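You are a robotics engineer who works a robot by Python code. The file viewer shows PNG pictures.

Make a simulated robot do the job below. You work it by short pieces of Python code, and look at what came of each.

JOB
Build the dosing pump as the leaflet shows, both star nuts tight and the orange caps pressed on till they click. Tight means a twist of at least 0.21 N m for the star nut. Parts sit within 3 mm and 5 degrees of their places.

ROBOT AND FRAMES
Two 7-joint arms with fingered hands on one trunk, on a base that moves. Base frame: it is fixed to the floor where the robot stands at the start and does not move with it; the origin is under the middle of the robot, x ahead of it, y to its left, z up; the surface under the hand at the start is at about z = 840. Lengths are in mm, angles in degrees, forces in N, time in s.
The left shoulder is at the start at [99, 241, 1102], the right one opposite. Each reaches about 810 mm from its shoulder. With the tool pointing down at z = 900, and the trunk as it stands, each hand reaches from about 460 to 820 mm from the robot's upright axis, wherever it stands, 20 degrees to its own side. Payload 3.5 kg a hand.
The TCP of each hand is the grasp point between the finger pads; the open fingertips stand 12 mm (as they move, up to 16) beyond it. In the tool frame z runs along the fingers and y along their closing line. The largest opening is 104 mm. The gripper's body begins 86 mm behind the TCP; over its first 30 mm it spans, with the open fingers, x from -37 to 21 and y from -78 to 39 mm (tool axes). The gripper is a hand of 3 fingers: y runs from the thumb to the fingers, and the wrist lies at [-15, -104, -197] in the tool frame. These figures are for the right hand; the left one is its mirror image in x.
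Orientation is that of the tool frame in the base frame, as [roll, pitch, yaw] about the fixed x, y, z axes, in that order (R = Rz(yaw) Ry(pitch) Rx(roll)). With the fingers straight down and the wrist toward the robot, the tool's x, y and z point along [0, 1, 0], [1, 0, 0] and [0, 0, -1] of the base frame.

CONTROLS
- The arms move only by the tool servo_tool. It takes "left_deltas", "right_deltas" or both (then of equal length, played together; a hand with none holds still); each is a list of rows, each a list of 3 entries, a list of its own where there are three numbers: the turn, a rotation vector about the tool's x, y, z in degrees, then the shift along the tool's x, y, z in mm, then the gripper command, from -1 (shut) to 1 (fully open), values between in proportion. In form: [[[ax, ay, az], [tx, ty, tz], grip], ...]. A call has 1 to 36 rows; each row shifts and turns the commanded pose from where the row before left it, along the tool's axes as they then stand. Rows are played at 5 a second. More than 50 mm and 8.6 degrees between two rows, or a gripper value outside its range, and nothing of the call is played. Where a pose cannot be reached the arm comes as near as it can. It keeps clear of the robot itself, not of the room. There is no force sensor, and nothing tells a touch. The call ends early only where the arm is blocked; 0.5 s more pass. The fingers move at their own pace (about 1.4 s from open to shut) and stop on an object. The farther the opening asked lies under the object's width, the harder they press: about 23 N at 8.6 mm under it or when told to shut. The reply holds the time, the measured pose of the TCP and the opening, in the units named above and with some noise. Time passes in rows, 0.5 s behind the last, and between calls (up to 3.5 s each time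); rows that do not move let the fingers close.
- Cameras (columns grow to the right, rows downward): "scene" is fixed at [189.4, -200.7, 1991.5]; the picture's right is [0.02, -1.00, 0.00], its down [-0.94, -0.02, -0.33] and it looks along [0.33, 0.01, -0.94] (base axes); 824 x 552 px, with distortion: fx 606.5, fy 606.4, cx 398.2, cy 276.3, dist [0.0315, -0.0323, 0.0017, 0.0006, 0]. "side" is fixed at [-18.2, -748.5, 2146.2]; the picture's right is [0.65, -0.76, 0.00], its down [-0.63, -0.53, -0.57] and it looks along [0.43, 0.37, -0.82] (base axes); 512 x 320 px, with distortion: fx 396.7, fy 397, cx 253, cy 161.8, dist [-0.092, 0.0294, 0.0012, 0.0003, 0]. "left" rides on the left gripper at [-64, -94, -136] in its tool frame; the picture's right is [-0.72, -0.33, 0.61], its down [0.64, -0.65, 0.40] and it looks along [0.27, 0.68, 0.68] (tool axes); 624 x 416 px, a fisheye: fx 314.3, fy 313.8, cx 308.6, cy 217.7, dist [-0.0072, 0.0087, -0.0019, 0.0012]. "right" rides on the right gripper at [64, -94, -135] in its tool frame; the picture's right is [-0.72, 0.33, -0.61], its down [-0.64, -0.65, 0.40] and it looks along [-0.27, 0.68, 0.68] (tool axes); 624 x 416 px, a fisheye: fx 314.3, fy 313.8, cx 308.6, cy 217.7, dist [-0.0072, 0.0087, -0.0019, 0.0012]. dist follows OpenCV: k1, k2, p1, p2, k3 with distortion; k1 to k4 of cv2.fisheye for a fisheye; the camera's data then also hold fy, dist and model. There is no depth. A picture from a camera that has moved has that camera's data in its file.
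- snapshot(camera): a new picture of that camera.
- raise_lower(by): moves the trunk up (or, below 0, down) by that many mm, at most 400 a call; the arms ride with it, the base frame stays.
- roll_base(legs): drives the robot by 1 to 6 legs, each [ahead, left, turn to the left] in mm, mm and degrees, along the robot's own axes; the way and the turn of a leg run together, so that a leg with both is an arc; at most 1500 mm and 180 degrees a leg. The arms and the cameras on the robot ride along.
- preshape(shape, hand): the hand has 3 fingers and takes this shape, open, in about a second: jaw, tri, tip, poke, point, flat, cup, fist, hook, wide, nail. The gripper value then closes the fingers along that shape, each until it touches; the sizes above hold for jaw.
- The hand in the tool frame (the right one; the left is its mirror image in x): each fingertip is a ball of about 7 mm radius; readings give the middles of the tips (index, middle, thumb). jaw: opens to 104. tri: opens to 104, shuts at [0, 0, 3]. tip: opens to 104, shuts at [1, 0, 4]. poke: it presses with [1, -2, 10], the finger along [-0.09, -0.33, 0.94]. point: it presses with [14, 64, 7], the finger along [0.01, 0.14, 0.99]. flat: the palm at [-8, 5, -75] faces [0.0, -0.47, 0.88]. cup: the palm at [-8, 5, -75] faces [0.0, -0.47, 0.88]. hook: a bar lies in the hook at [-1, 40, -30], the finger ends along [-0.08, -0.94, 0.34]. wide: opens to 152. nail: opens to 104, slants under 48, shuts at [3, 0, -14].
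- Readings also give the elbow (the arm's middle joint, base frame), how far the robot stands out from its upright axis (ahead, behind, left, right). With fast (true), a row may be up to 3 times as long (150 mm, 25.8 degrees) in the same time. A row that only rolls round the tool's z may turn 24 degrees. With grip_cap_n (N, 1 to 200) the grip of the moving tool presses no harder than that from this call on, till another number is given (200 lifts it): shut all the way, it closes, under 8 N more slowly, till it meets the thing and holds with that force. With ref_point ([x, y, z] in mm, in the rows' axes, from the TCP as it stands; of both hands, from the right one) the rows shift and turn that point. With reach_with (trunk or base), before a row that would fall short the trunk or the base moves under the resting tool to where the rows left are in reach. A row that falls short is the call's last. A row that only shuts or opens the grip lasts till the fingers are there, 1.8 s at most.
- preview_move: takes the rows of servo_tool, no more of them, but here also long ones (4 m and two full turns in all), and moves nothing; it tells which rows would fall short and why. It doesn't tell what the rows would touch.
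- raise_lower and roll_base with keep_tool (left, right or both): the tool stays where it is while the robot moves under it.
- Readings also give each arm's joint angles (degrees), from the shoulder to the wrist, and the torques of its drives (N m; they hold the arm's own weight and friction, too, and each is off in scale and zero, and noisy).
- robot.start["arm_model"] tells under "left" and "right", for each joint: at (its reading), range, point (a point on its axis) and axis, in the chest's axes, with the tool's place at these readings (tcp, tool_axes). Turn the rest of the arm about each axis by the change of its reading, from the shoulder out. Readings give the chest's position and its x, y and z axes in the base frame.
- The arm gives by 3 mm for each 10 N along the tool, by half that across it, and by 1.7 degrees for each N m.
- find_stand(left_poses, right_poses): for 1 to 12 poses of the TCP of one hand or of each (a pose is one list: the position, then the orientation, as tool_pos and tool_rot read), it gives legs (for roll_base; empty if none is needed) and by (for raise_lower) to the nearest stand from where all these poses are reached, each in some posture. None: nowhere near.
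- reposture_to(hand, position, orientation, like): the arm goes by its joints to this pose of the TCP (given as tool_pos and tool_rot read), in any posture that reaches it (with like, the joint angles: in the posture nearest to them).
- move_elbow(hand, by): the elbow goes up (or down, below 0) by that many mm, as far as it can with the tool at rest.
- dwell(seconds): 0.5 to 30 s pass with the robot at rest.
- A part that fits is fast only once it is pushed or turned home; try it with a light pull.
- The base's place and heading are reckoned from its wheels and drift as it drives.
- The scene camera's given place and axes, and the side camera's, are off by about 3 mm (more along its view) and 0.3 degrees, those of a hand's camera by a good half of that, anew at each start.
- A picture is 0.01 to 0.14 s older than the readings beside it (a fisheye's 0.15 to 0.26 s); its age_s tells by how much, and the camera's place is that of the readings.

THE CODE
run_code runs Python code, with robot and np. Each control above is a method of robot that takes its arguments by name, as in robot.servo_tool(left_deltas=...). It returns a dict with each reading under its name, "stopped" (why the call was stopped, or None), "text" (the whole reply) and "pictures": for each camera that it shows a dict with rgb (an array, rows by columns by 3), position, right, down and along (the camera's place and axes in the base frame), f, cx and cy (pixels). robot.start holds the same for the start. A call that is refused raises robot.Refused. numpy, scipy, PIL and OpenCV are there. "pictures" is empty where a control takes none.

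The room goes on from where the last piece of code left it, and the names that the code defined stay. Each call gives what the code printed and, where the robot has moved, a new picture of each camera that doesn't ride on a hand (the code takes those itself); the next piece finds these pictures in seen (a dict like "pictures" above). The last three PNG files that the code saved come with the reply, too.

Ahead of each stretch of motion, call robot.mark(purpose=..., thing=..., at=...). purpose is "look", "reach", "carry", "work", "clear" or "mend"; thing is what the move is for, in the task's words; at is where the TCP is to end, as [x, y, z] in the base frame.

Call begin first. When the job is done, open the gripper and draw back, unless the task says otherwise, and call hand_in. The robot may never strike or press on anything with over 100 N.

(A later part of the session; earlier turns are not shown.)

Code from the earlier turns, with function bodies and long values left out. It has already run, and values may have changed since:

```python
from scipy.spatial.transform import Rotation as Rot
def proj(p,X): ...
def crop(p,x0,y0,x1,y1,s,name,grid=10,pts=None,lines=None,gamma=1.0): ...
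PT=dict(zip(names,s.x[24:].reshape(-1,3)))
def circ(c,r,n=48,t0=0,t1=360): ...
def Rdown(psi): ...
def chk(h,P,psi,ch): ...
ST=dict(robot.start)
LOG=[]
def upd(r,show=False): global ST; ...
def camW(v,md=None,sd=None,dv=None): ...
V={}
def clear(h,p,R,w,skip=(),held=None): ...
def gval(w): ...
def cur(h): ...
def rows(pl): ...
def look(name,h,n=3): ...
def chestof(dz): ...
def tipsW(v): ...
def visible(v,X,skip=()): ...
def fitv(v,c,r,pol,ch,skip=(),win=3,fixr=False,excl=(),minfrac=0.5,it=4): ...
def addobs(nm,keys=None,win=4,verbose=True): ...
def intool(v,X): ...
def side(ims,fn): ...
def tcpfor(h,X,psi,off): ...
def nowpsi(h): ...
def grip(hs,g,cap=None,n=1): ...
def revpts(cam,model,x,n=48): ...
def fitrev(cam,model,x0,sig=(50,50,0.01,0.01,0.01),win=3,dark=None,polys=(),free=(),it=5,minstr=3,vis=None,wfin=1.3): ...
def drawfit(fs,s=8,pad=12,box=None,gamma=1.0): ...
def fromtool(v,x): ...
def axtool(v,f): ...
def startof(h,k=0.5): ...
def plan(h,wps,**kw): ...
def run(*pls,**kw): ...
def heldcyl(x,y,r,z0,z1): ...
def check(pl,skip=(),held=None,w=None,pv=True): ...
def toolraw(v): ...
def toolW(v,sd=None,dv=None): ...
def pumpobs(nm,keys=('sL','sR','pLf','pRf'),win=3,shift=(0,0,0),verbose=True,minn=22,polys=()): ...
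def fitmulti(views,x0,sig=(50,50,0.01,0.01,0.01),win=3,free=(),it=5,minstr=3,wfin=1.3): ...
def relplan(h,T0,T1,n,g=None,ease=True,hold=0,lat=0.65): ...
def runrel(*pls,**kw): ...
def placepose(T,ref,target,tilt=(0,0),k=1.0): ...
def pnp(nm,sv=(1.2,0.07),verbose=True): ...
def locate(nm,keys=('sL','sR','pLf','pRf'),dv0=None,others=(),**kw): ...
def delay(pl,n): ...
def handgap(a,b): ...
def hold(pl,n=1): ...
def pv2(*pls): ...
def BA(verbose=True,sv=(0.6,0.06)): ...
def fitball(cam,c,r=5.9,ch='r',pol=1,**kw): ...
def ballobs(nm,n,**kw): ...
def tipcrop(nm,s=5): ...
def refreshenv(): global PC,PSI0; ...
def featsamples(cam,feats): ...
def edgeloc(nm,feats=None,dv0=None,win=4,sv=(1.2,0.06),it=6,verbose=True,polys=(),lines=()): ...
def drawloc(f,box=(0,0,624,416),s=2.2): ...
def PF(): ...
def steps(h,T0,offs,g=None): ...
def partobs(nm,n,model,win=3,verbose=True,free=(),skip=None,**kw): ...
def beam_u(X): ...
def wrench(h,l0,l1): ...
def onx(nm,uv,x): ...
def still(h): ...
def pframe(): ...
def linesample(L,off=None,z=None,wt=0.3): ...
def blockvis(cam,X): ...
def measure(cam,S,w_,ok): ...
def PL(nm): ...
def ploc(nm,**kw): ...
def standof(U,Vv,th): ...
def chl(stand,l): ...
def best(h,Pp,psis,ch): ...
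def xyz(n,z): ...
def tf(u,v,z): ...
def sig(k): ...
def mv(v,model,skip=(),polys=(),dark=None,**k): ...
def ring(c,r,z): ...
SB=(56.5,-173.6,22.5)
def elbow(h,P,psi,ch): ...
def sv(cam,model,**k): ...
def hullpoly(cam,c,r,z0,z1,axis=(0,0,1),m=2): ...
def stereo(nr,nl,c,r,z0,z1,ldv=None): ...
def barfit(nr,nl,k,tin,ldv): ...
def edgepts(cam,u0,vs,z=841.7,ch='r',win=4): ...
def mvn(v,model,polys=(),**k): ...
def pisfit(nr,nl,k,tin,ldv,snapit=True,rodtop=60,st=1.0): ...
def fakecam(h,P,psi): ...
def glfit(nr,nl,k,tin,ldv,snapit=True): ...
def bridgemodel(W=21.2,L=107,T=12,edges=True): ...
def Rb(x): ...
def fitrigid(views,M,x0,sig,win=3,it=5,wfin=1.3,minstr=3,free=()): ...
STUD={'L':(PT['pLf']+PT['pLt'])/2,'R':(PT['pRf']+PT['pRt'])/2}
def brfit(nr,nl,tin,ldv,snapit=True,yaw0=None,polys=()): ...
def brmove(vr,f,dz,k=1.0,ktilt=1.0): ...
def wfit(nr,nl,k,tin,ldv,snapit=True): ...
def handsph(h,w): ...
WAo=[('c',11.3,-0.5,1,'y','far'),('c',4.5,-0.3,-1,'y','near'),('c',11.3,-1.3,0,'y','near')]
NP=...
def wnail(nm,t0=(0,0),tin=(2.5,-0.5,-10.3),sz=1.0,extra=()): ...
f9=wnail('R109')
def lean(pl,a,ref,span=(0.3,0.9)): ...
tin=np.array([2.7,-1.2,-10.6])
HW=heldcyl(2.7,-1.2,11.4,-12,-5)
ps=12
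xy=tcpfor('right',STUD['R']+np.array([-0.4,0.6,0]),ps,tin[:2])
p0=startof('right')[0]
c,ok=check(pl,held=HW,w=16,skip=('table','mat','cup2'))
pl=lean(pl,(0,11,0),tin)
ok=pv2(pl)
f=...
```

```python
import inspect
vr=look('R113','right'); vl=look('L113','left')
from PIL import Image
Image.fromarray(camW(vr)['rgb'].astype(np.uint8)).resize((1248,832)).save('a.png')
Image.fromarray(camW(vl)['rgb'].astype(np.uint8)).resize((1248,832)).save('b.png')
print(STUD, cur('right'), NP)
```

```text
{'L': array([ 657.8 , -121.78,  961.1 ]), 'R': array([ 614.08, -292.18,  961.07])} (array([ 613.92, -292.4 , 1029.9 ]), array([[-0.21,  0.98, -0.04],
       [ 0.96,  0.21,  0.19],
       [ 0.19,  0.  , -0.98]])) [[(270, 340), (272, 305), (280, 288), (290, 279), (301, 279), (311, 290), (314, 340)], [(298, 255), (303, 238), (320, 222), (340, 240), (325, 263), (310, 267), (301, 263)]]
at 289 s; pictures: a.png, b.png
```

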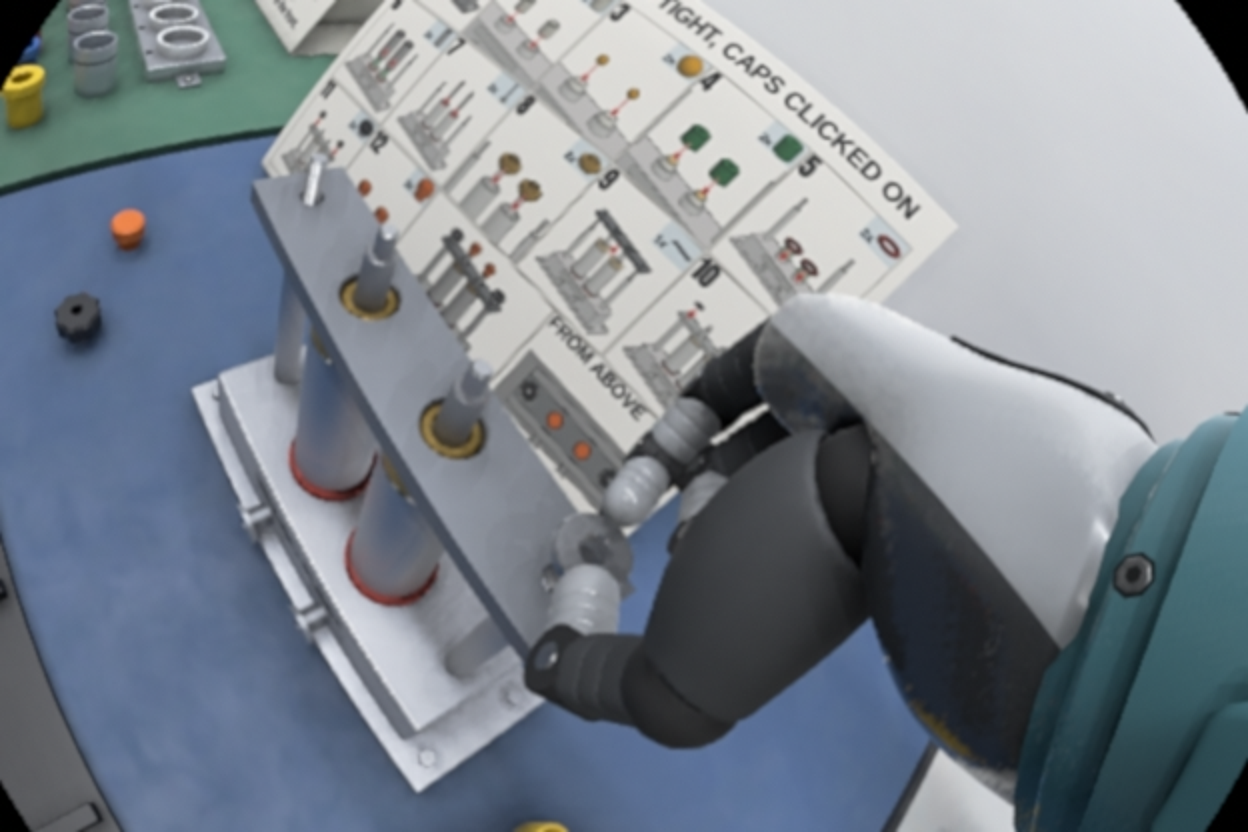

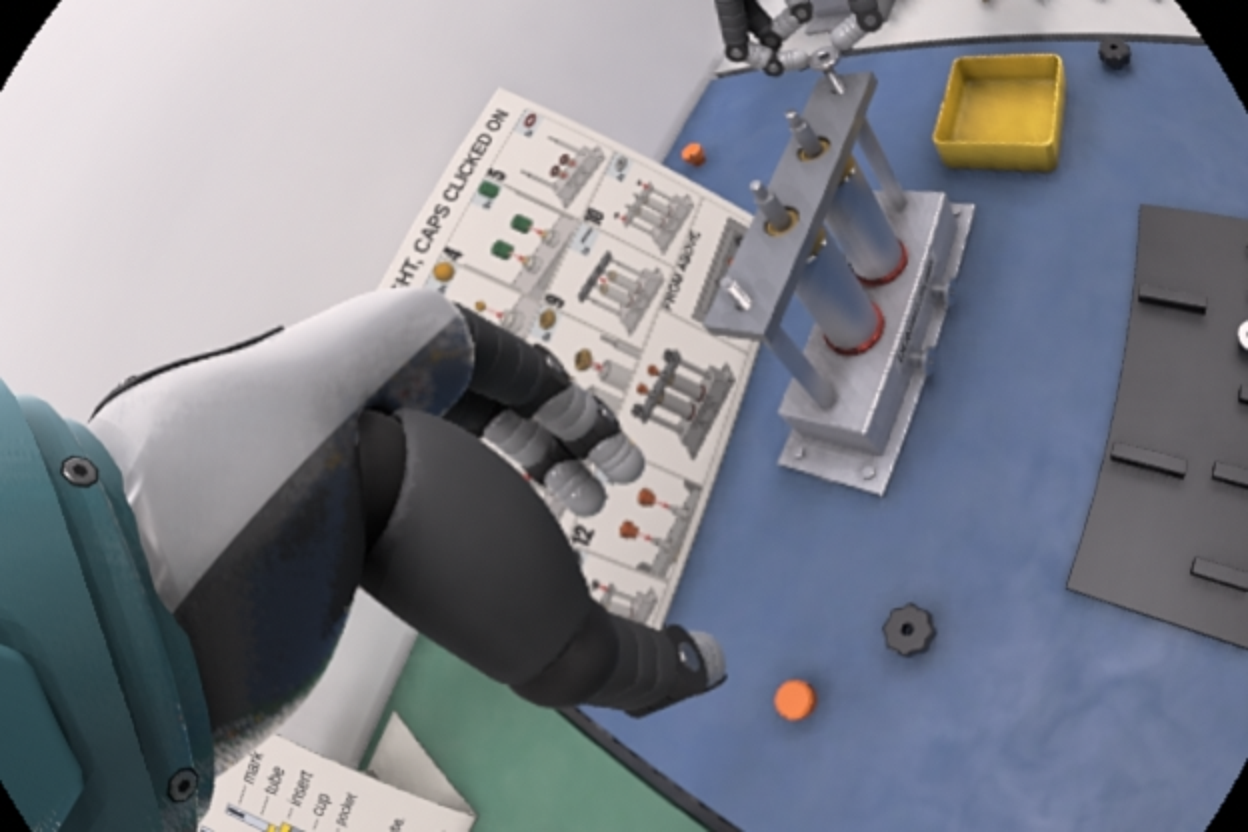

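```python
ploc('R113'); ploc('L113',dv0=V['L80']['dv'])
vr,vl=V['R113'],V['L113']
f=wnail('R113',t0=(0,0),tin=(3.2,-1,-10.5))
ST_=np.r_[STUD['R'][:2],1031]
print('washer-stud',f['x'][:3]-ST_)
cl=camW(vl); cr=camW(vr)
def ring(c,r,n=40): 
    th=np.linspace(0,2*np.pi,n); return np.array(c)+r*np.stack([np.cos(th),np.sin(th),0*th],1)
L=[proj(cl,ring(f['x'][:3],11.4)),proj(cl,ring(f['x'][:3],4.4)),proj(cl,ring(ST_,3.9)),proj(cl,ring(ST_-[0,0,20],3.9))]
u=proj(cl,ST_[None])[0]
i1=crop(cl,int(u[0]-25),int(u[1]-25),int(u[0]+25),int(u[1]+25),12,None,lines=None)
i2=crop(cl,int(u[0]-25),int(u[1]-25),int(u[0]+25),int(u[1]+25),12,None,lines=L)
side([i1,i2],'a.png')
L=[proj(cr,ring(f['x'][:3],11.4)),proj(cr,ring(f['x'][:3],4.4)),proj(cr,ring(ST_,3.9)),proj(cr,ring(ST_-[0,0,20],3.9))]
side([crop(cr,260,240,330,310,9,None),crop(cr,260,240,330,310,9,None,lines=L)],'b.png')
```

```text
R113 dv [-0.25 -0.75 -0.56  0.02 -0.   -0.12] sd [0.2  0.15 0.36] rms 0.15 [18, 19, 24, 12, 46, 56, 66, 0, 56, 5, 27]
L113 dv [ 0.64  0.62  0.53  0.03 -0.02 -0.06] sd [0.4  0.37 0.66] rms 0.2 [21, 12, 24, 19, 86, 72, 66, 16, 56, 27, 7]
R113 (0, 0) tool [  3.25  -0.98 -10.19] tilt [1.25 0.49] tooltilt [9.73 0.22] 0.37 [24, 30]
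washer-stud [-2.02 -0.26  9.03]
at 289 s; pictures: a.png, b.png
```

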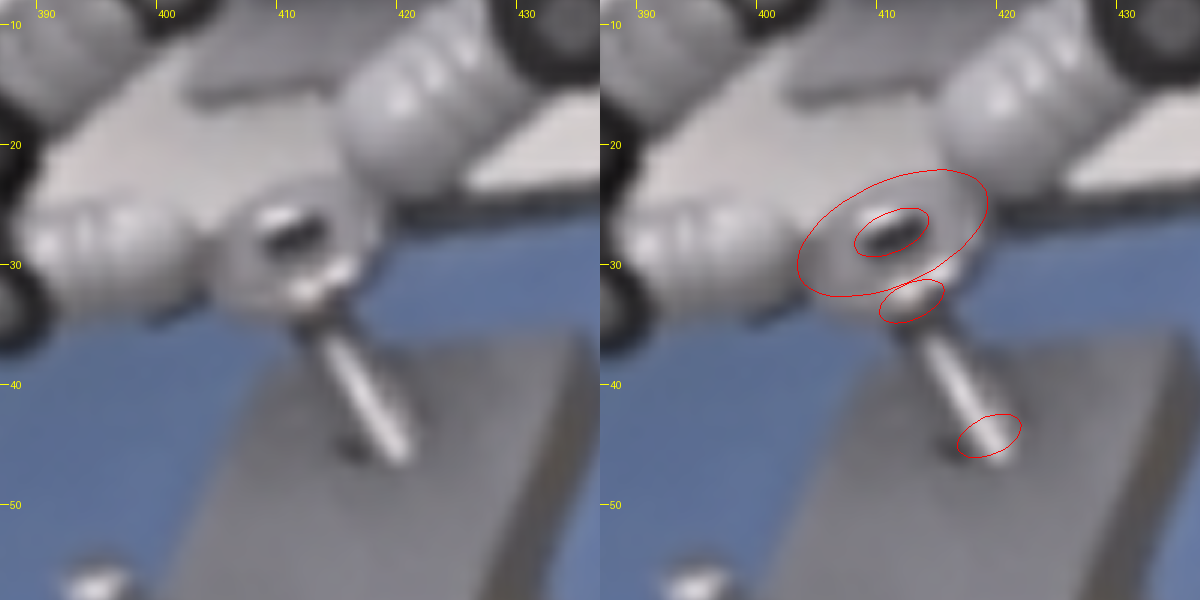

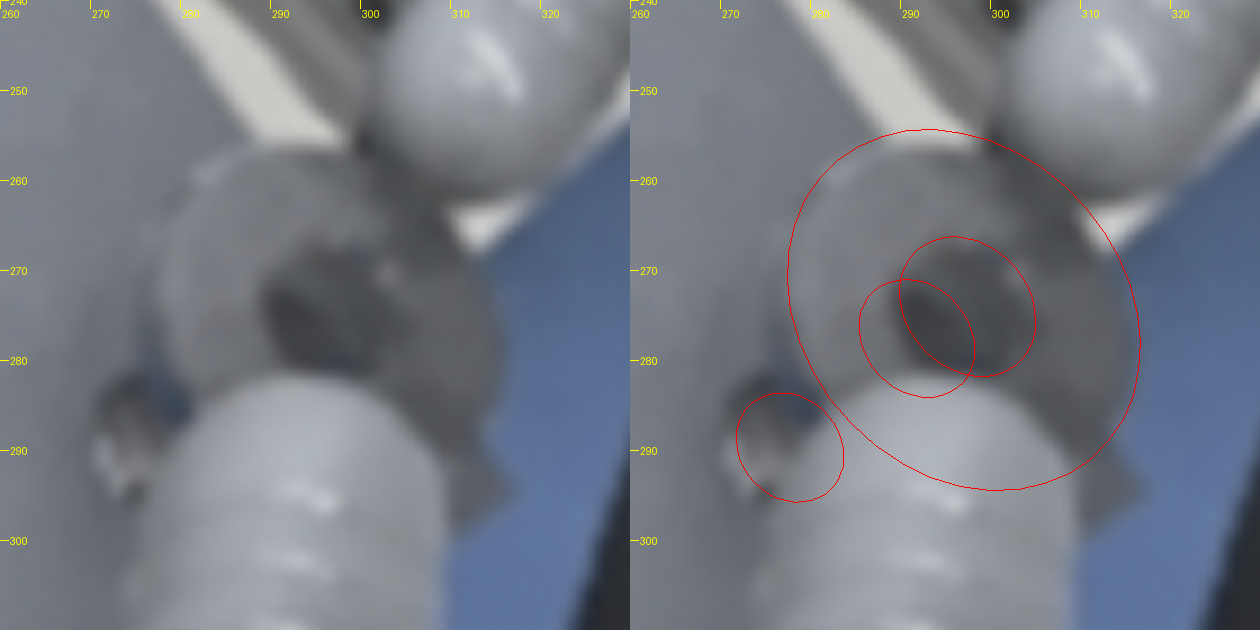

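```python
T0=cur('right')
T1=(T0[0]+np.array([2.0,0.15,-3.8]),T0[1])
robot.mark(purpose='carry',thing='washer',at=[float(x) for x in T1[0]])
r=runrel(relplan('right',T0,T1,2,hold=2))
def wshow(nr,nl,stud,tin=(3.2,-1,-10.3),t0=(0,0)):
    look(nr,'right'); ploc(nr)
    if nl: look(nl,'left'); ploc(nl,dv0=V['L80']['dv'])
    f=wnail(nr,t0=t0,tin=tin,sz=0.5)
    S=np.r_[STUD[stud][:2],1031]; print('washer-stud',f['x'][:3]-S)
    ims=[]
    for nm,hw,s in ((nr,35,8),(nl,22,13)):
        if not nm: continue
        c=camW(V[nm]); L=[proj(c,ring(f['x'][:3],11.4)),proj(c,ring(f['x'][:3],4.4)),proj(c,ring(S,3.9)),proj(c,ring(S-[0,0,20],3.9))]
        u=proj(c,(f['x'][:3]*0.7+0.3*(S-[0,0,20]))[None])[0]; b=(int(u[0]-hw),int(u[1]-hw),int(u[0]+hw),int(u[1]+hw))
        side([crop(c,*b,s,None),crop(c,*b,s,None,lines=L)],'a.png' if nm==nr else 'b.png')
    return f
f=wshow('R114','L114','R')
```

```text
right at [ 616.52 -292.8  1026.7 ] moved [ 2.6 -0.4 -3.2] asked [ 2.    0.15 -3.8 ] rot [179.9, -11.0, 102.0] w 15.8 t 290.3
R114 dv [ 0.55 -0.55 -0.11  0.01 -0.01 -0.08] sd [0.19 0.13 0.41] rms 0.15 [17, 21, 24, 17, 36, 56, 66, 0, 56, 5, 27]
L114 dv [ 0.59  0.43  0.45  0.03 -0.02 -0.07] sd [0.39 0.36 0.63] rms 0.2 [22, 12, 24, 19, 84, 70, 66, 16, 56, 27, 7]
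R114 (0, 0) tool [  3.38  -0.65 -10.12] tilt [-5.63  3.93] tooltilt [15.78  5.32] 0.35 [24, 35]
washer-stud [2.27 0.5  6.13]
at 290 s; pictures: scene, side, a.png, b.png
```

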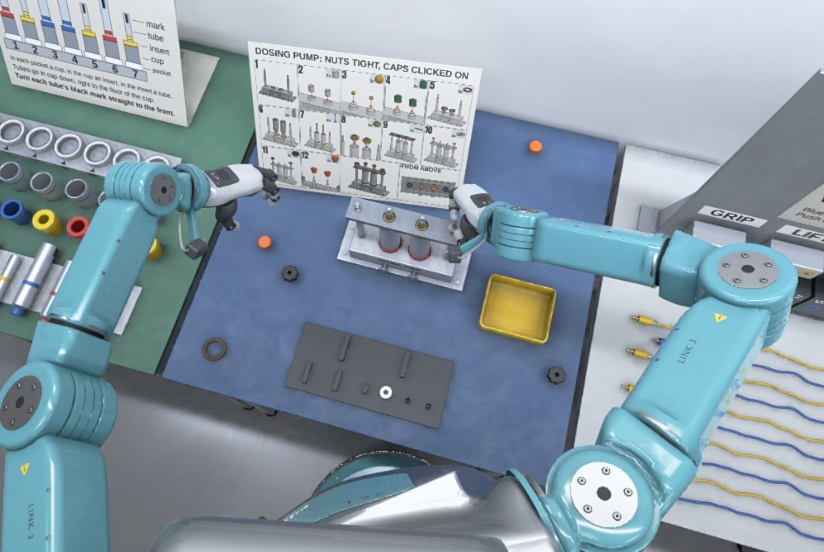

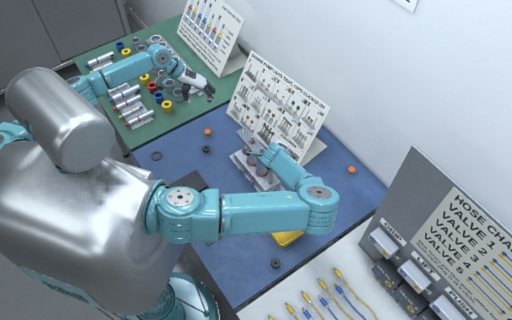

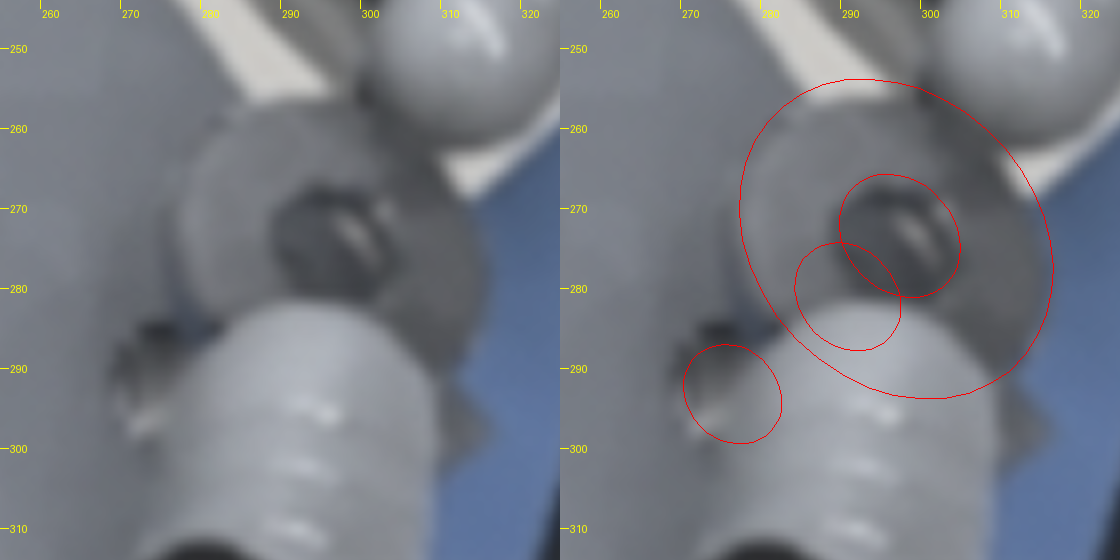

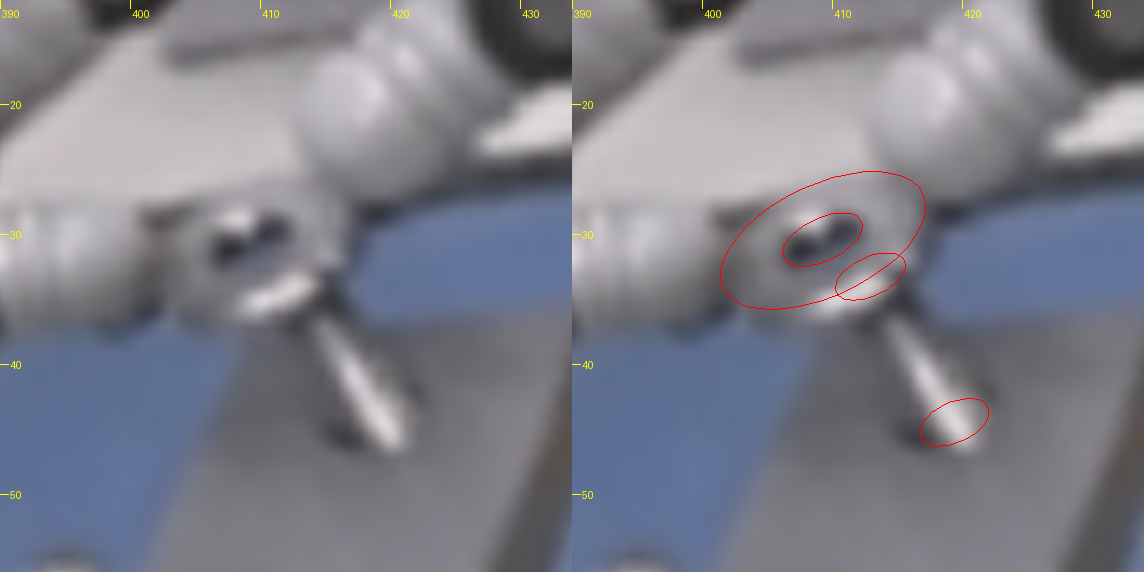

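```python
T0=cur('right')
T1=(T0[0]+np.array([-1.5,-0.3,-0.8]),T0[1])
r=runrel(relplan('right',T0,T1,1,hold=2))
f=wshow('R115','L115','R')
```

```text
right at [ 616.62 -293.   1025.2 ] moved [ 0.1 -0.2 -1.5] asked [-1.5 -0.3 -0.8] rot [179.9, -11.0, 102.0] w 15.8 t 291.0
R115 dv [-1.    0.33  0.01  0.02 -0.   -0.08] sd [0.19 0.14 0.41] rms 0.15 [17, 10, 24, 10, 34, 56, 66, 0, 56, 5, 27]
L115 dv [ 0.72  0.32  0.33  0.04 -0.02 -0.07] sd [0.4  0.38 0.69] rms 0.2 [21, 12, 24, 19, 84, 73, 66, 16, 56, 27, 7]
R115 (0, 0) tool [  3.57  -0.8  -10.23] tilt [-5.95  3.79] tooltilt [16.09  5.26] 0.29 [23, 35]
washer-stud [0.69 0.53 5.38]
at 291 s; pictures: scene, side, a.png, b.png
```

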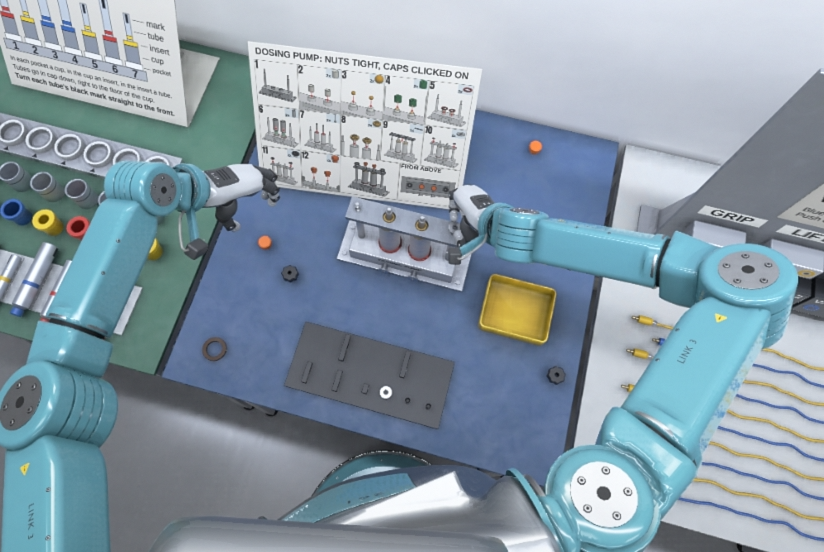

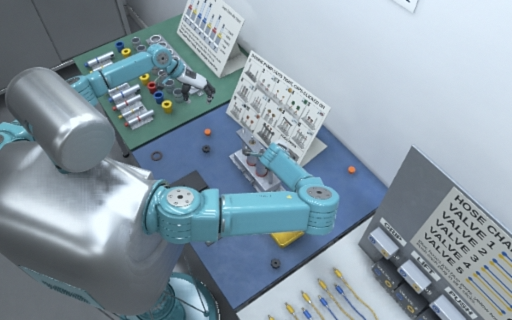

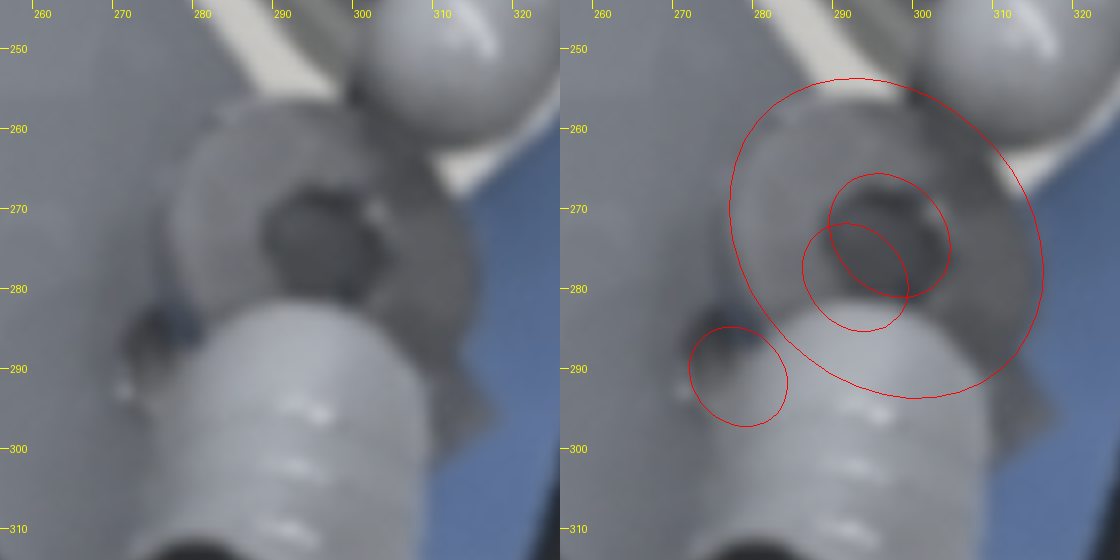

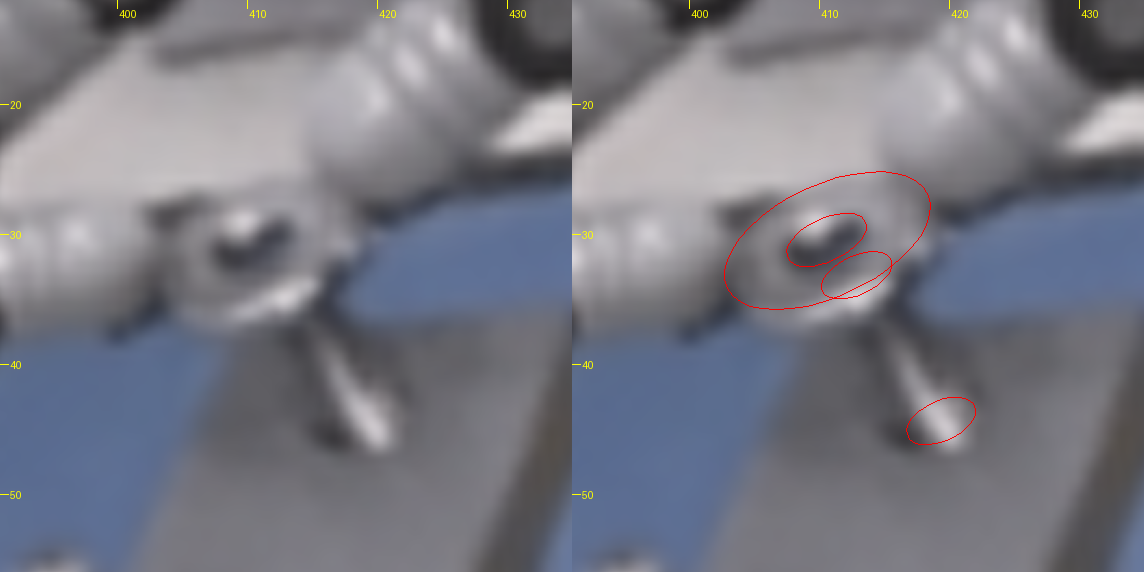

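```python
T0=cur('right'); l0=len(LOG)-1
r=runrel(steps('right',T0,[(-0.4,-0.4,-1),(-0.4,-0.4,-3),(-0.4,-0.4,-5),(-0.4,-0.4,-7),(-0.4,-0.4,-7),(-0.4,-0.4,-7)]))
print(wrench('right',LOG[l0],LOG[-1]))
f=wshow('R116','L116','R')
```

```text
right at [ 614.52 -292.9  1017.2 ] moved [-2.1  0.1 -8. ] asked [-0.4 -0.4 -7. ] rot [179.9, -11.0, 102.1] w 15.7 t 292.3
(array([-0.1 ,  0.48, -0.11]), array([ 0.02, -0.04,  0.11, -0.18,  0.02,  0.02, -0.05]))
R116 dv [ 0.35 -0.82  0.09  0.02 -0.01 -0.11] sd [0.19 0.12 0.42] rms 0.15 [13, 20, 22, 18, 41, 59, 66, 0, 56, 5, 26]
L116 dv [ 0.48  0.56  0.76  0.02 -0.01 -0.06] sd [0.39 0.35 0.61] rms 0.2 [21, 12, 24, 19, 86, 73, 66, 16, 56, 27, 7]
R116 (0, 0) tool [  2.83  -1.53 -10.44] tilt [ 2.11 -0.69] tooltilt [ 9.12 -1.05] 0.27 [23, 3]
washer-stud [-0.99 -1.11 -2.07]
at 292 s; pictures: scene, side, a.png, b.png
```

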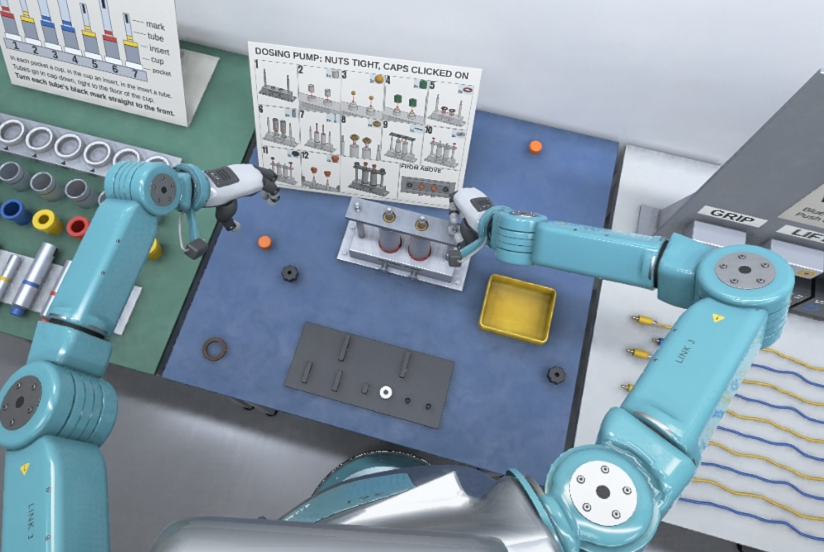

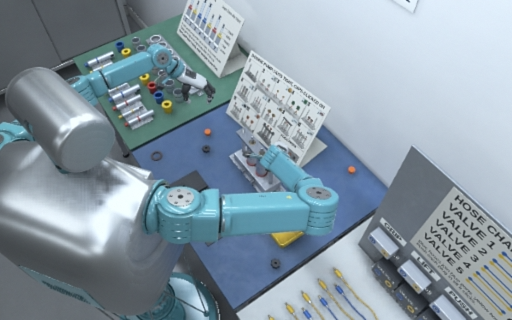

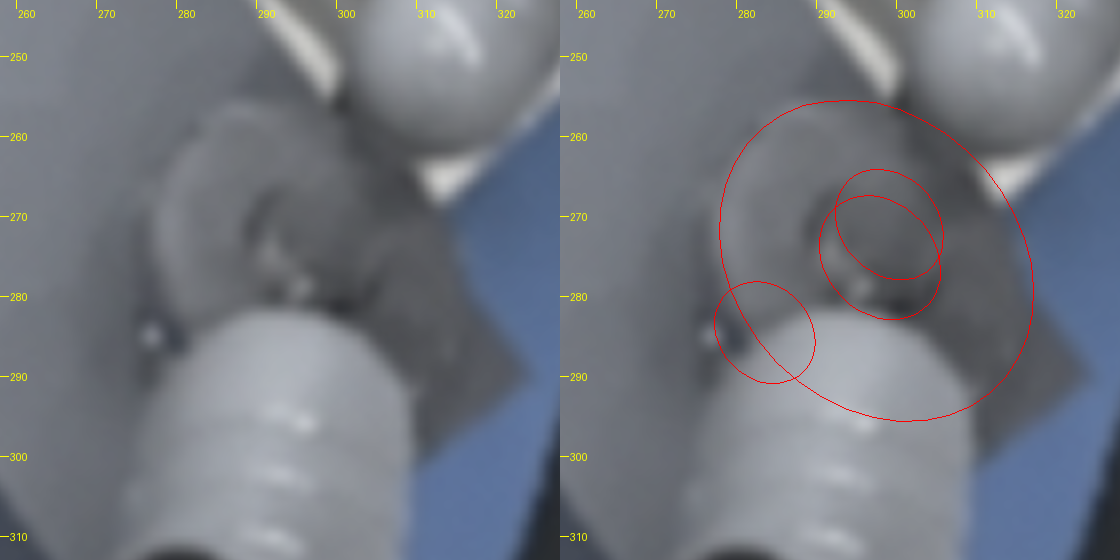

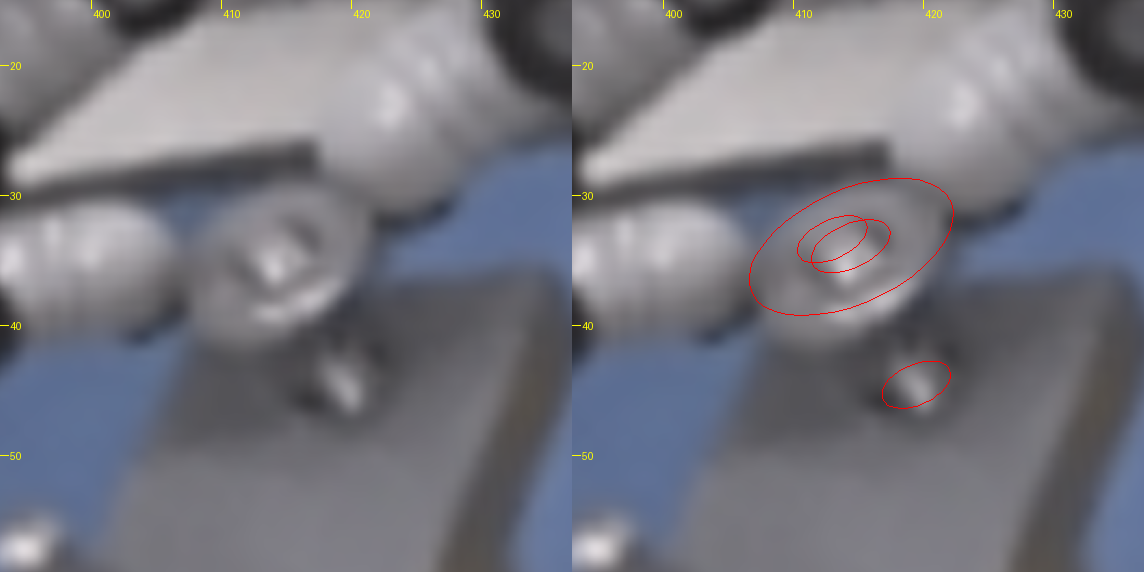

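```python
T0=cur('right'); l0=len(LOG)-1
robot.mark(purpose='carry',thing='washer',at=[float(x) for x in T0[0]+[0.6,0.5,-11]])
r=runrel(steps('right',T0,[(0.5,0.4,-2),(0.6,0.5,-5.5),(0.6,0.5,-9),(0.6,0.5,-11),(0.6,0.5,-11),(0.6,0.5,-11)]))
print(wrench('right',LOG[l0],LOG[-1]))
f=wshow('R117','L117','R')
```

```text
right at [ 615.52 -292.5  1008.5 ] moved [ 1.   0.4 -8.7] asked [  0.6   0.5 -11. ] rot [179.9, -11.0, 102.0] w 15.7 t 293.6
(array([-0.7 , -0.97,  1.26]), array([-0.22,  0.08, -0.01,  0.14, -0.01, -0.03,  0.08]))
R117 dv [ 0.48 -0.59 -0.49  0.02 -0.01 -0.13] sd [0.18 0.11 0.39] rms 0.15 [16, 16, 24, 17, 47, 60, 66, 13, 56, 5, 25]
L117 dv [ 0.63  0.43  0.52  0.03 -0.02 -0.07] sd [0.4  0.36 0.64] rms 0.2 [24, 12, 24, 18, 86, 74, 66, 16, 56, 27, 7]
R117 (0, 0) tool [  2.9   -1.77 -10.32] tilt [6.62 1.12] tooltilt [ 4.36 -0.17] 0.35 [21, 7]
washer-stud [ -0.29  -0.74 -12.01]
at 294 s; pictures: scene, side, a.png, b.png
```

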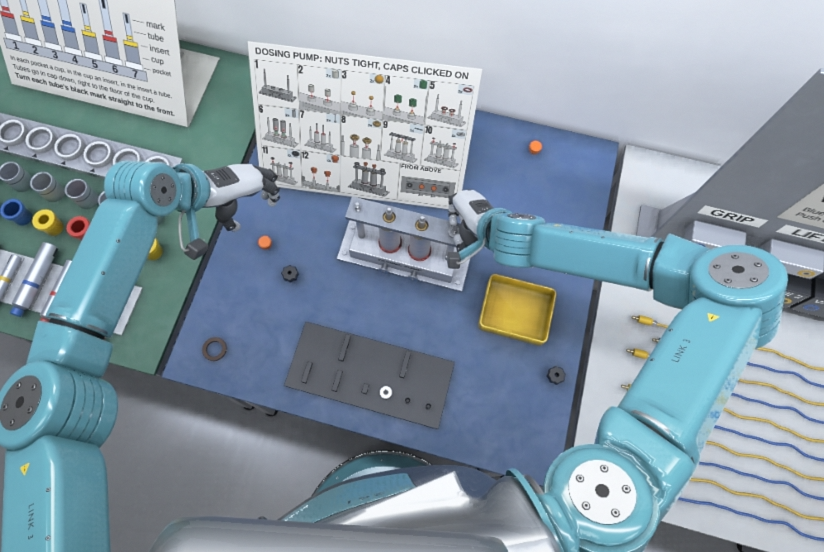

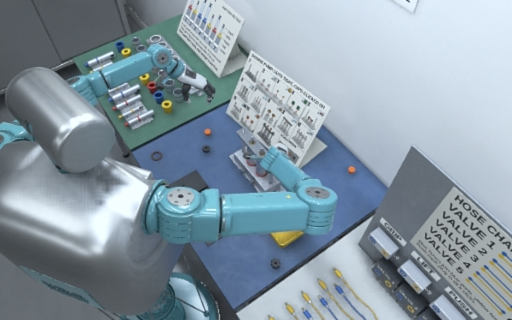

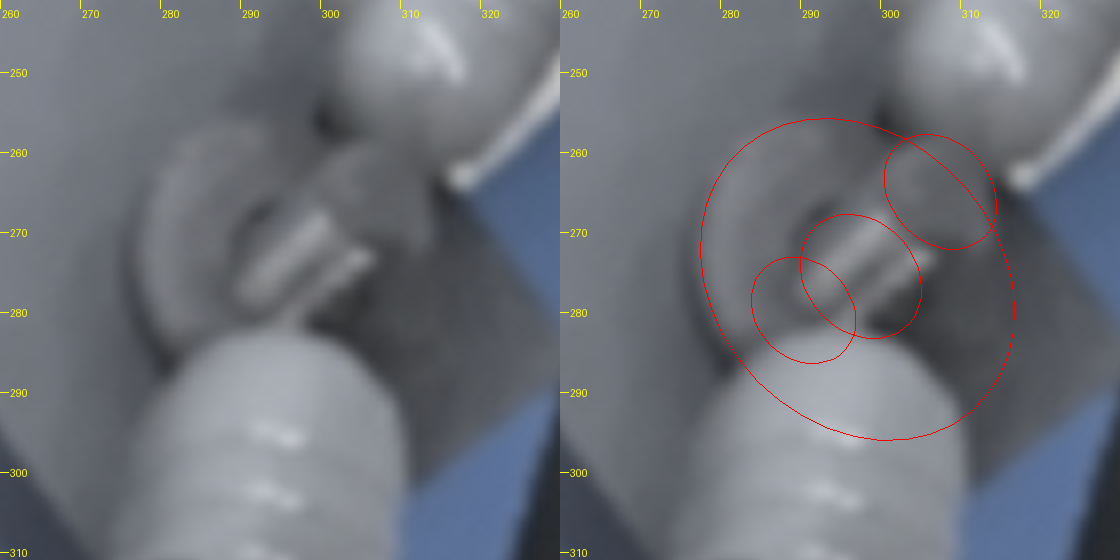

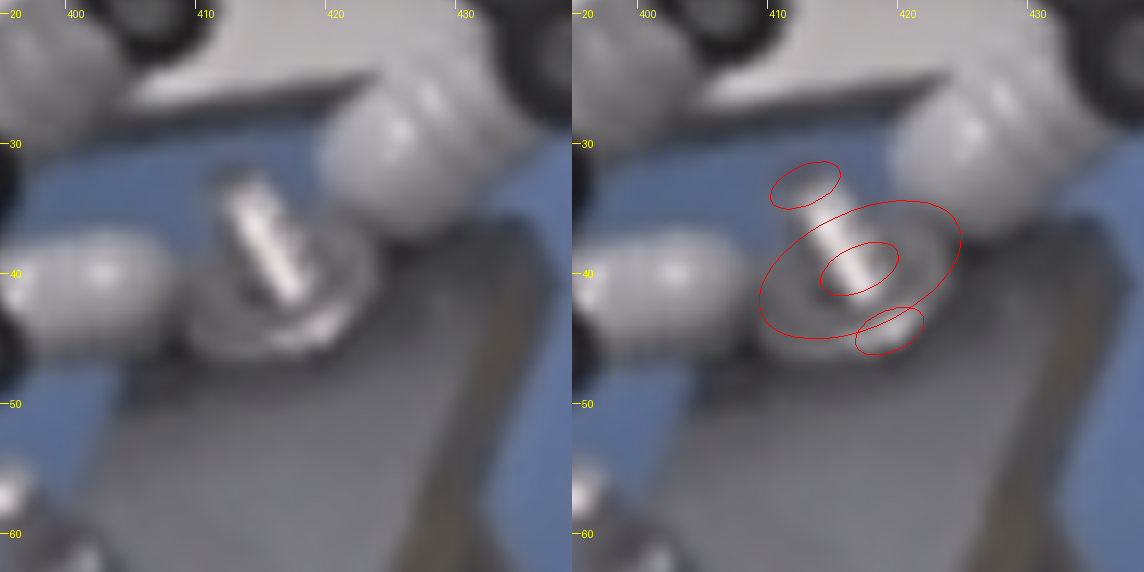

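```python
T0=cur('right')
pl=steps('right',T0,[(0,0,-1.5),(0,0,-2.2),(0,0,-2.2)])
pl['gs']=np.array([-1,-1,gval(33)])
r=runrel(pl)
print(ST['right_fingertips'])
f=wshow('R118','L118','R',tin=(3,-1,-8))
```

```text
right at [ 615.82 -292.5  1005.4 ] moved [ 0.3  0.  -3.1] asked [ 0.   0.  -2.2] rot [179.9, -11.0, 102.0] w 32.5 t 295.1
[[2.7, 23.9, -13.5], [-8.8, -3.1, -49.2], [1.3, -25.0, -15.2]]
R118 dv [-0.31 -0.29 -0.53  0.01 -0.   -0.09] sd [0.17 0.11 0.36] rms 0.15 [12, 18, 22, 9, 49, 62, 66, 12, 56, 5, 19]
L118 dv [ 0.64  0.33  0.27  0.03 -0.02 -0.06] sd [0.4  0.37 0.66] rms 0.2 [21, 12, 24, 18, 86, 75, 66, 16, 56, 27, 7]
R118 (0, 0) tool [ 2.15  0.64 -8.01] tilt [ 3.16 -4.84] tooltilt [ 8.96 -5.35] 0.25 [18, 20]
washer-stud [  1.56   0.45 -17.33]
at 295 s; pictures: scene, side, a.png, b.png
```

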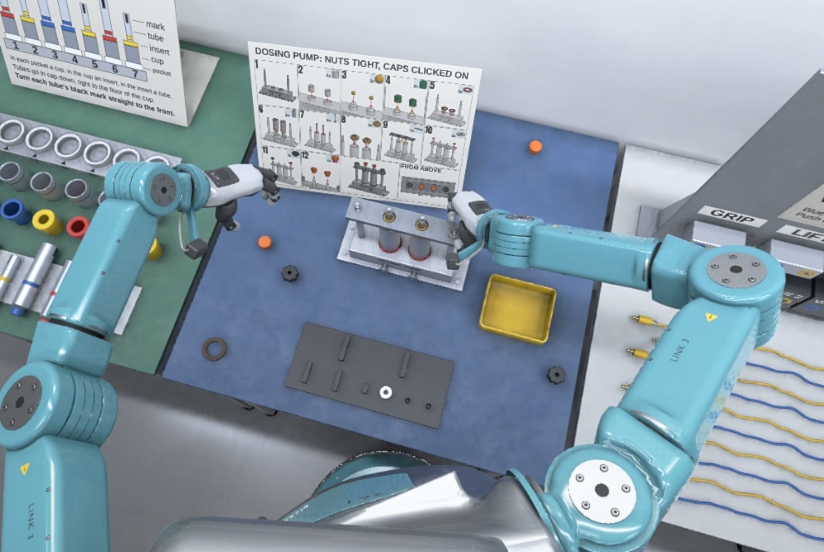

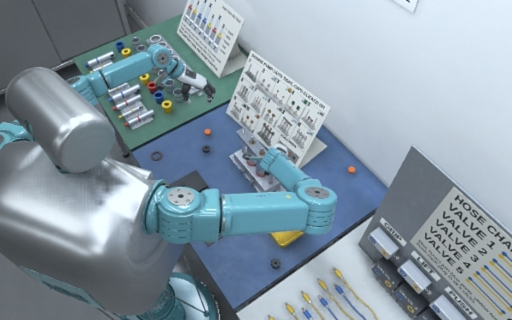

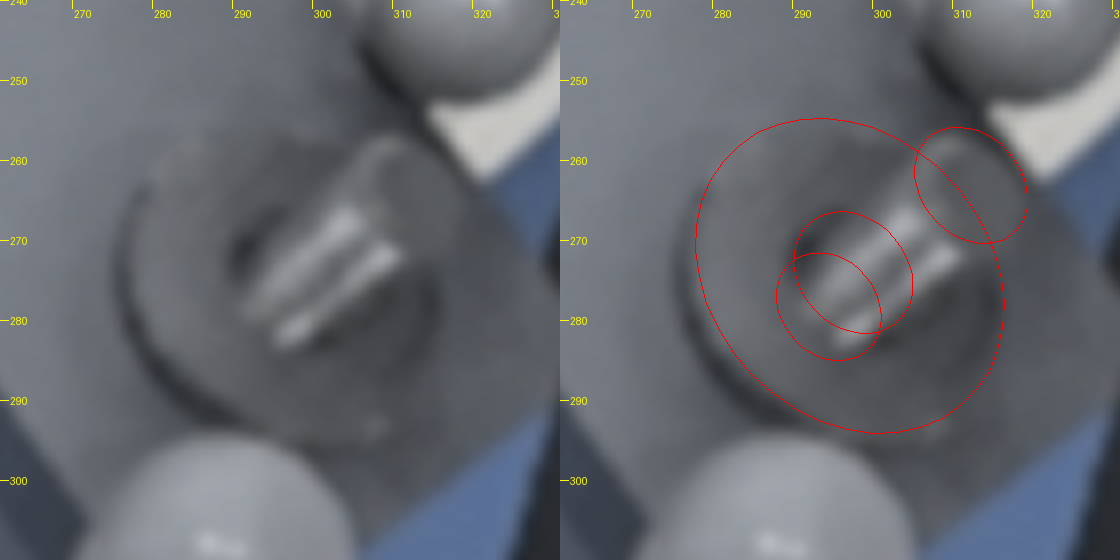

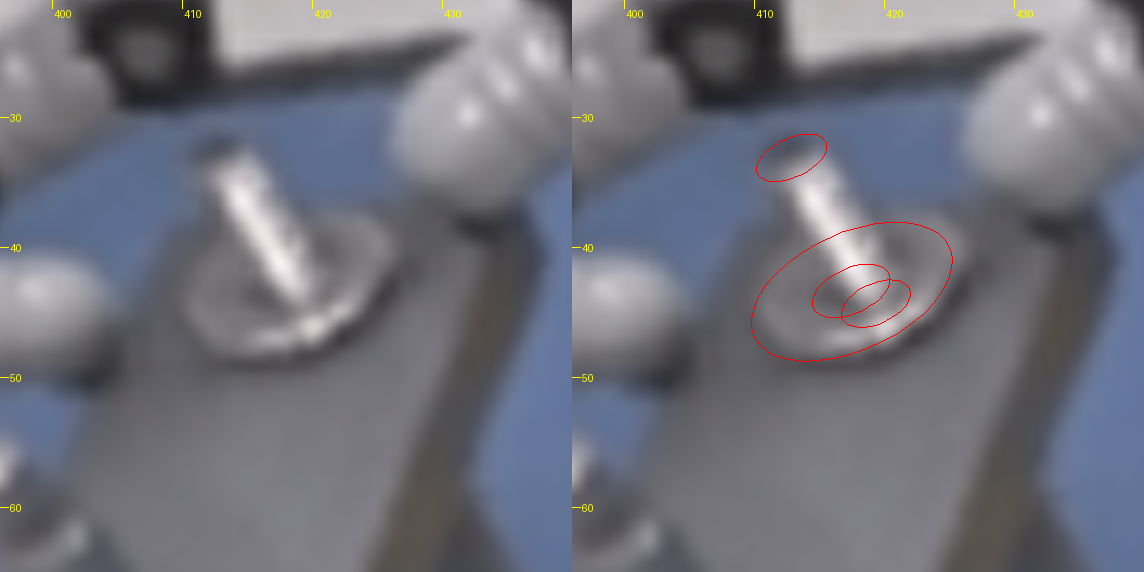

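```python
for psi in (20,30,40,50,60,70):
    xy=tcpfor('right',PT['w1'],psi,(2.5,-0.5))
    print('pick',psi,clear('right',np.r_[xy,847.4],Rdown(psi),33,skip=('w1',))[:4], chk('right',np.r_[xy,847.4],psi,chl(SB,290)))
for psi in (-14,0,10,20,30,40,50):
    xy=tcpfor('right',STUD['L'],psi,(2.5,-0.5))
    print('place',psi,clear('right',np.r_[xy,1006],Rdown(psi),33,skip=('sL','bridge'))[:4], chk('right',np.r_[xy,1006],psi,chl(SB,290)))
print(cur('left'))
```

```text
pick 20 [(6.1, 'w1rib', 0), (6.4, 'mat', 11), (9.6, 'table', 11), (18.7, 'srib', 1)] (38, 4)
pick 30 [(6.4, 'mat', 11), (6.8, 'w1rib', 0), (9.6, 'table', 11), (14.0, 'srib', 1)] (37, 4)
pick 40 [(6.4, 'mat', 11), (7.9, 'w1rib', 0), (9.6, 'srib', 2), (9.6, 'table', 11)] (37, 4)
pick 50 [(5.6, 'srib', 2), (6.4, 'mat', 11), (6.9, 'cup2', 22), (9.5, 'w1rib', 0)] (37, 4)
pick 60 [(3.9, 'srib', 2), (5.1, 'cup2', 22), (6.4, 'mat', 11), (9.6, 'table', 11)] (38, 4)
pick 70 [(3.6, 'srib', 2), (4.7, 'cup2', 33), (6.4, 'mat', 11), (9.6, 'table', 11)] (40, 4)
place -14 [(11.3, 'pLst', 20), (16.7, 'pLs', 32), (33.1, 'rodL', 14), (37.9, 'glL', 20)] (32, 6)
place 0 [(11.3, 'pLst', 20), (16.7, 'pLs', 32), (33.0, 'glL', 20), (33.3, 'rodL', 13)] (40, 6)
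place 10 [(11.2, 'pLst', 20), (16.7, 'pLs', 32), (29.5, 'glL', 20), (33.5, 'rodL', 13)] (46, 6)
place 20 [(11.2, 'pLst', 20), (16.7, 'pLs', 32), (26.1, 'glL', 20), (30.6, 'rodL', 26)] (50, 2)
place 30 [(11.2, 'pLst', 20), (16.7, 'pLs', 32), (22.8, 'rodL', 26), (22.9, 'glL', 21)] (52, 2)
place 40 [(11.2, 'pLst', 20), (14.9, 'rodL', 26), (16.7, 'pLs', 32), (19.8, 'glL', 21)] (52, 2)
place 50 [(7.1, 'rodL', 26), (11.2, 'pLst', 20), (16.6, 'bossL', 23), (16.7, 'pLs', 32)] (53, 2)
(array([ 599.19,   37.99, 1112.6 ]), array([[ 0.72,  0.7 ,  0.  ],
       [ 0.7 , -0.72,  0.  ],
       [ 0.01, -0.  , -1.  ]]))
at 295 s; pictures: none, as the robot has not moved
```

```python
p,R=startof('right')
xy=tcpfor('right',PT['w1'],40,(2.5,-0.5))
pl=plan('right',[(p[0],p[1],1025,12),(p[0]-12,p[1]+2,1046,13),(545,-262,1045,21),(400,-192,945,37),(xy[0],xy[1],885,40),(xy[0],xy[1],858,40)],slow=(25,10))
pl=hold(pl,2)
c,ok=check(pl,skip=('w1',),w=33)
print([ (np.round(q[0]).tolist()) for q in pl['poses']])
```

```text
right 19 rows; clearance [(-1.2, 'bridge', 0.0, 11), (10.2, 'pRst', 0.0, 20), (13.4, 'w1rib', 17.0, 11), (15.5, 'pRs', 0.0, 32)] every row is in reach
[[616.0, -293.0, 1016.0], [613.0, -292.0, 1036.0], [603.0, -290.0, 1046.0], [585.0, -283.0, 1046.0], [560.0, -270.0, 1045.0], [530.0, -255.0, 1043.0], [500.0, -240.0, 1032.0], [473.0, -226.0, 1013.0], [446.0, -213.0, 991.0], [421.0, -201.0, 967.0], [396.0, -190.0, 941.0], [375.0, -183.0, 918.0], [363.0, -179.0, 899.0], [360.0, -178.0, 884.0], [360.0, -178.0, 874.0], [360.0, -178.0, 865.0], [360.0, -178.0, 858.0], [360.0, -178.0, 858.0], [360.0, -178.0, 858.0]]
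at 295 s; pictures: scene, side
```

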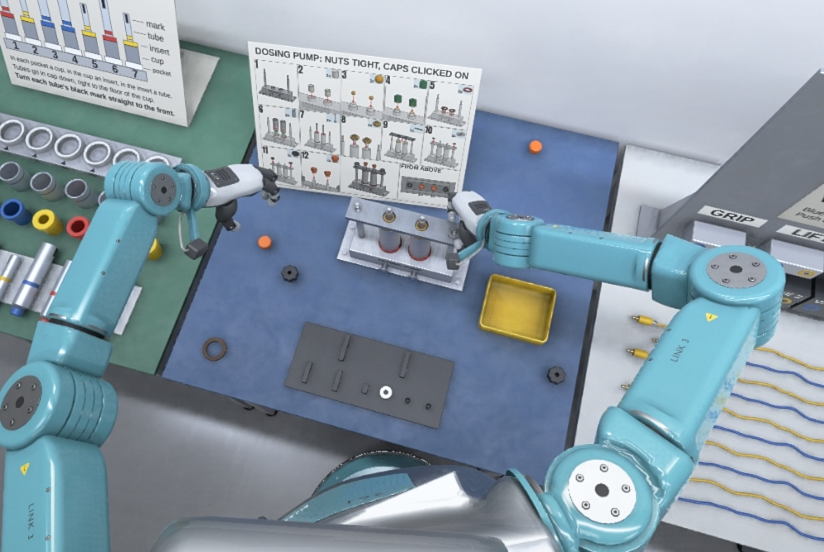

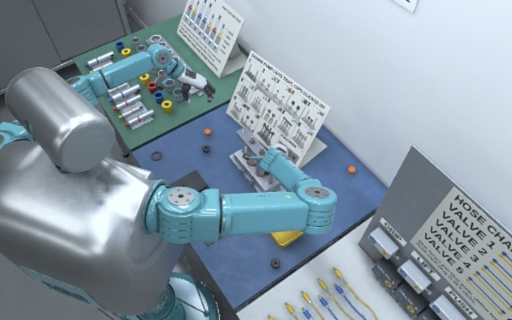

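```python
robot.mark(purpose='reach',thing='second washer',at=[float(xy[0]),float(xy[1]),847.4])
r=run(pl)
v=look('R119','right')
print(WAo)
f=fitmulti([mv(v,WAo,skip=('w1','w1rib','mat'))],np.r_[PT['w1'][:2],857.9,0,0],sig=(5,5,0.01,0.01,0.01),win=5)
print(f['x'],f['rms'],f['n'],intool(v,f['x'][:3]))
drawfit(f['per'][0],s=8,pad=25).save('a.png')
Image.fromarray(camW(v)['rgb']).resize((1248,832)).save('b.png')
```

```text
right at [ 358.31 -177.16  858.9 ] err [-1.38  0.74  0.9 ] rot [-179.9, -0.3, 130.0] w 32.8 t 299.0
[('c', 11.3, -0.5, 1, 'y', 'far'), ('c', 4.5, -0.3, -1, 'y', 'near'), ('c', 11.3, -1.3, 0, 'y', 'near')]
[ 357.98 -176.39  857.9     0.     -0.  ] 0.19 [20, 24, 15] [ 1.33 -0.59  1.33]
at 299 s; pictures: scene, side, a.png, b.png
```

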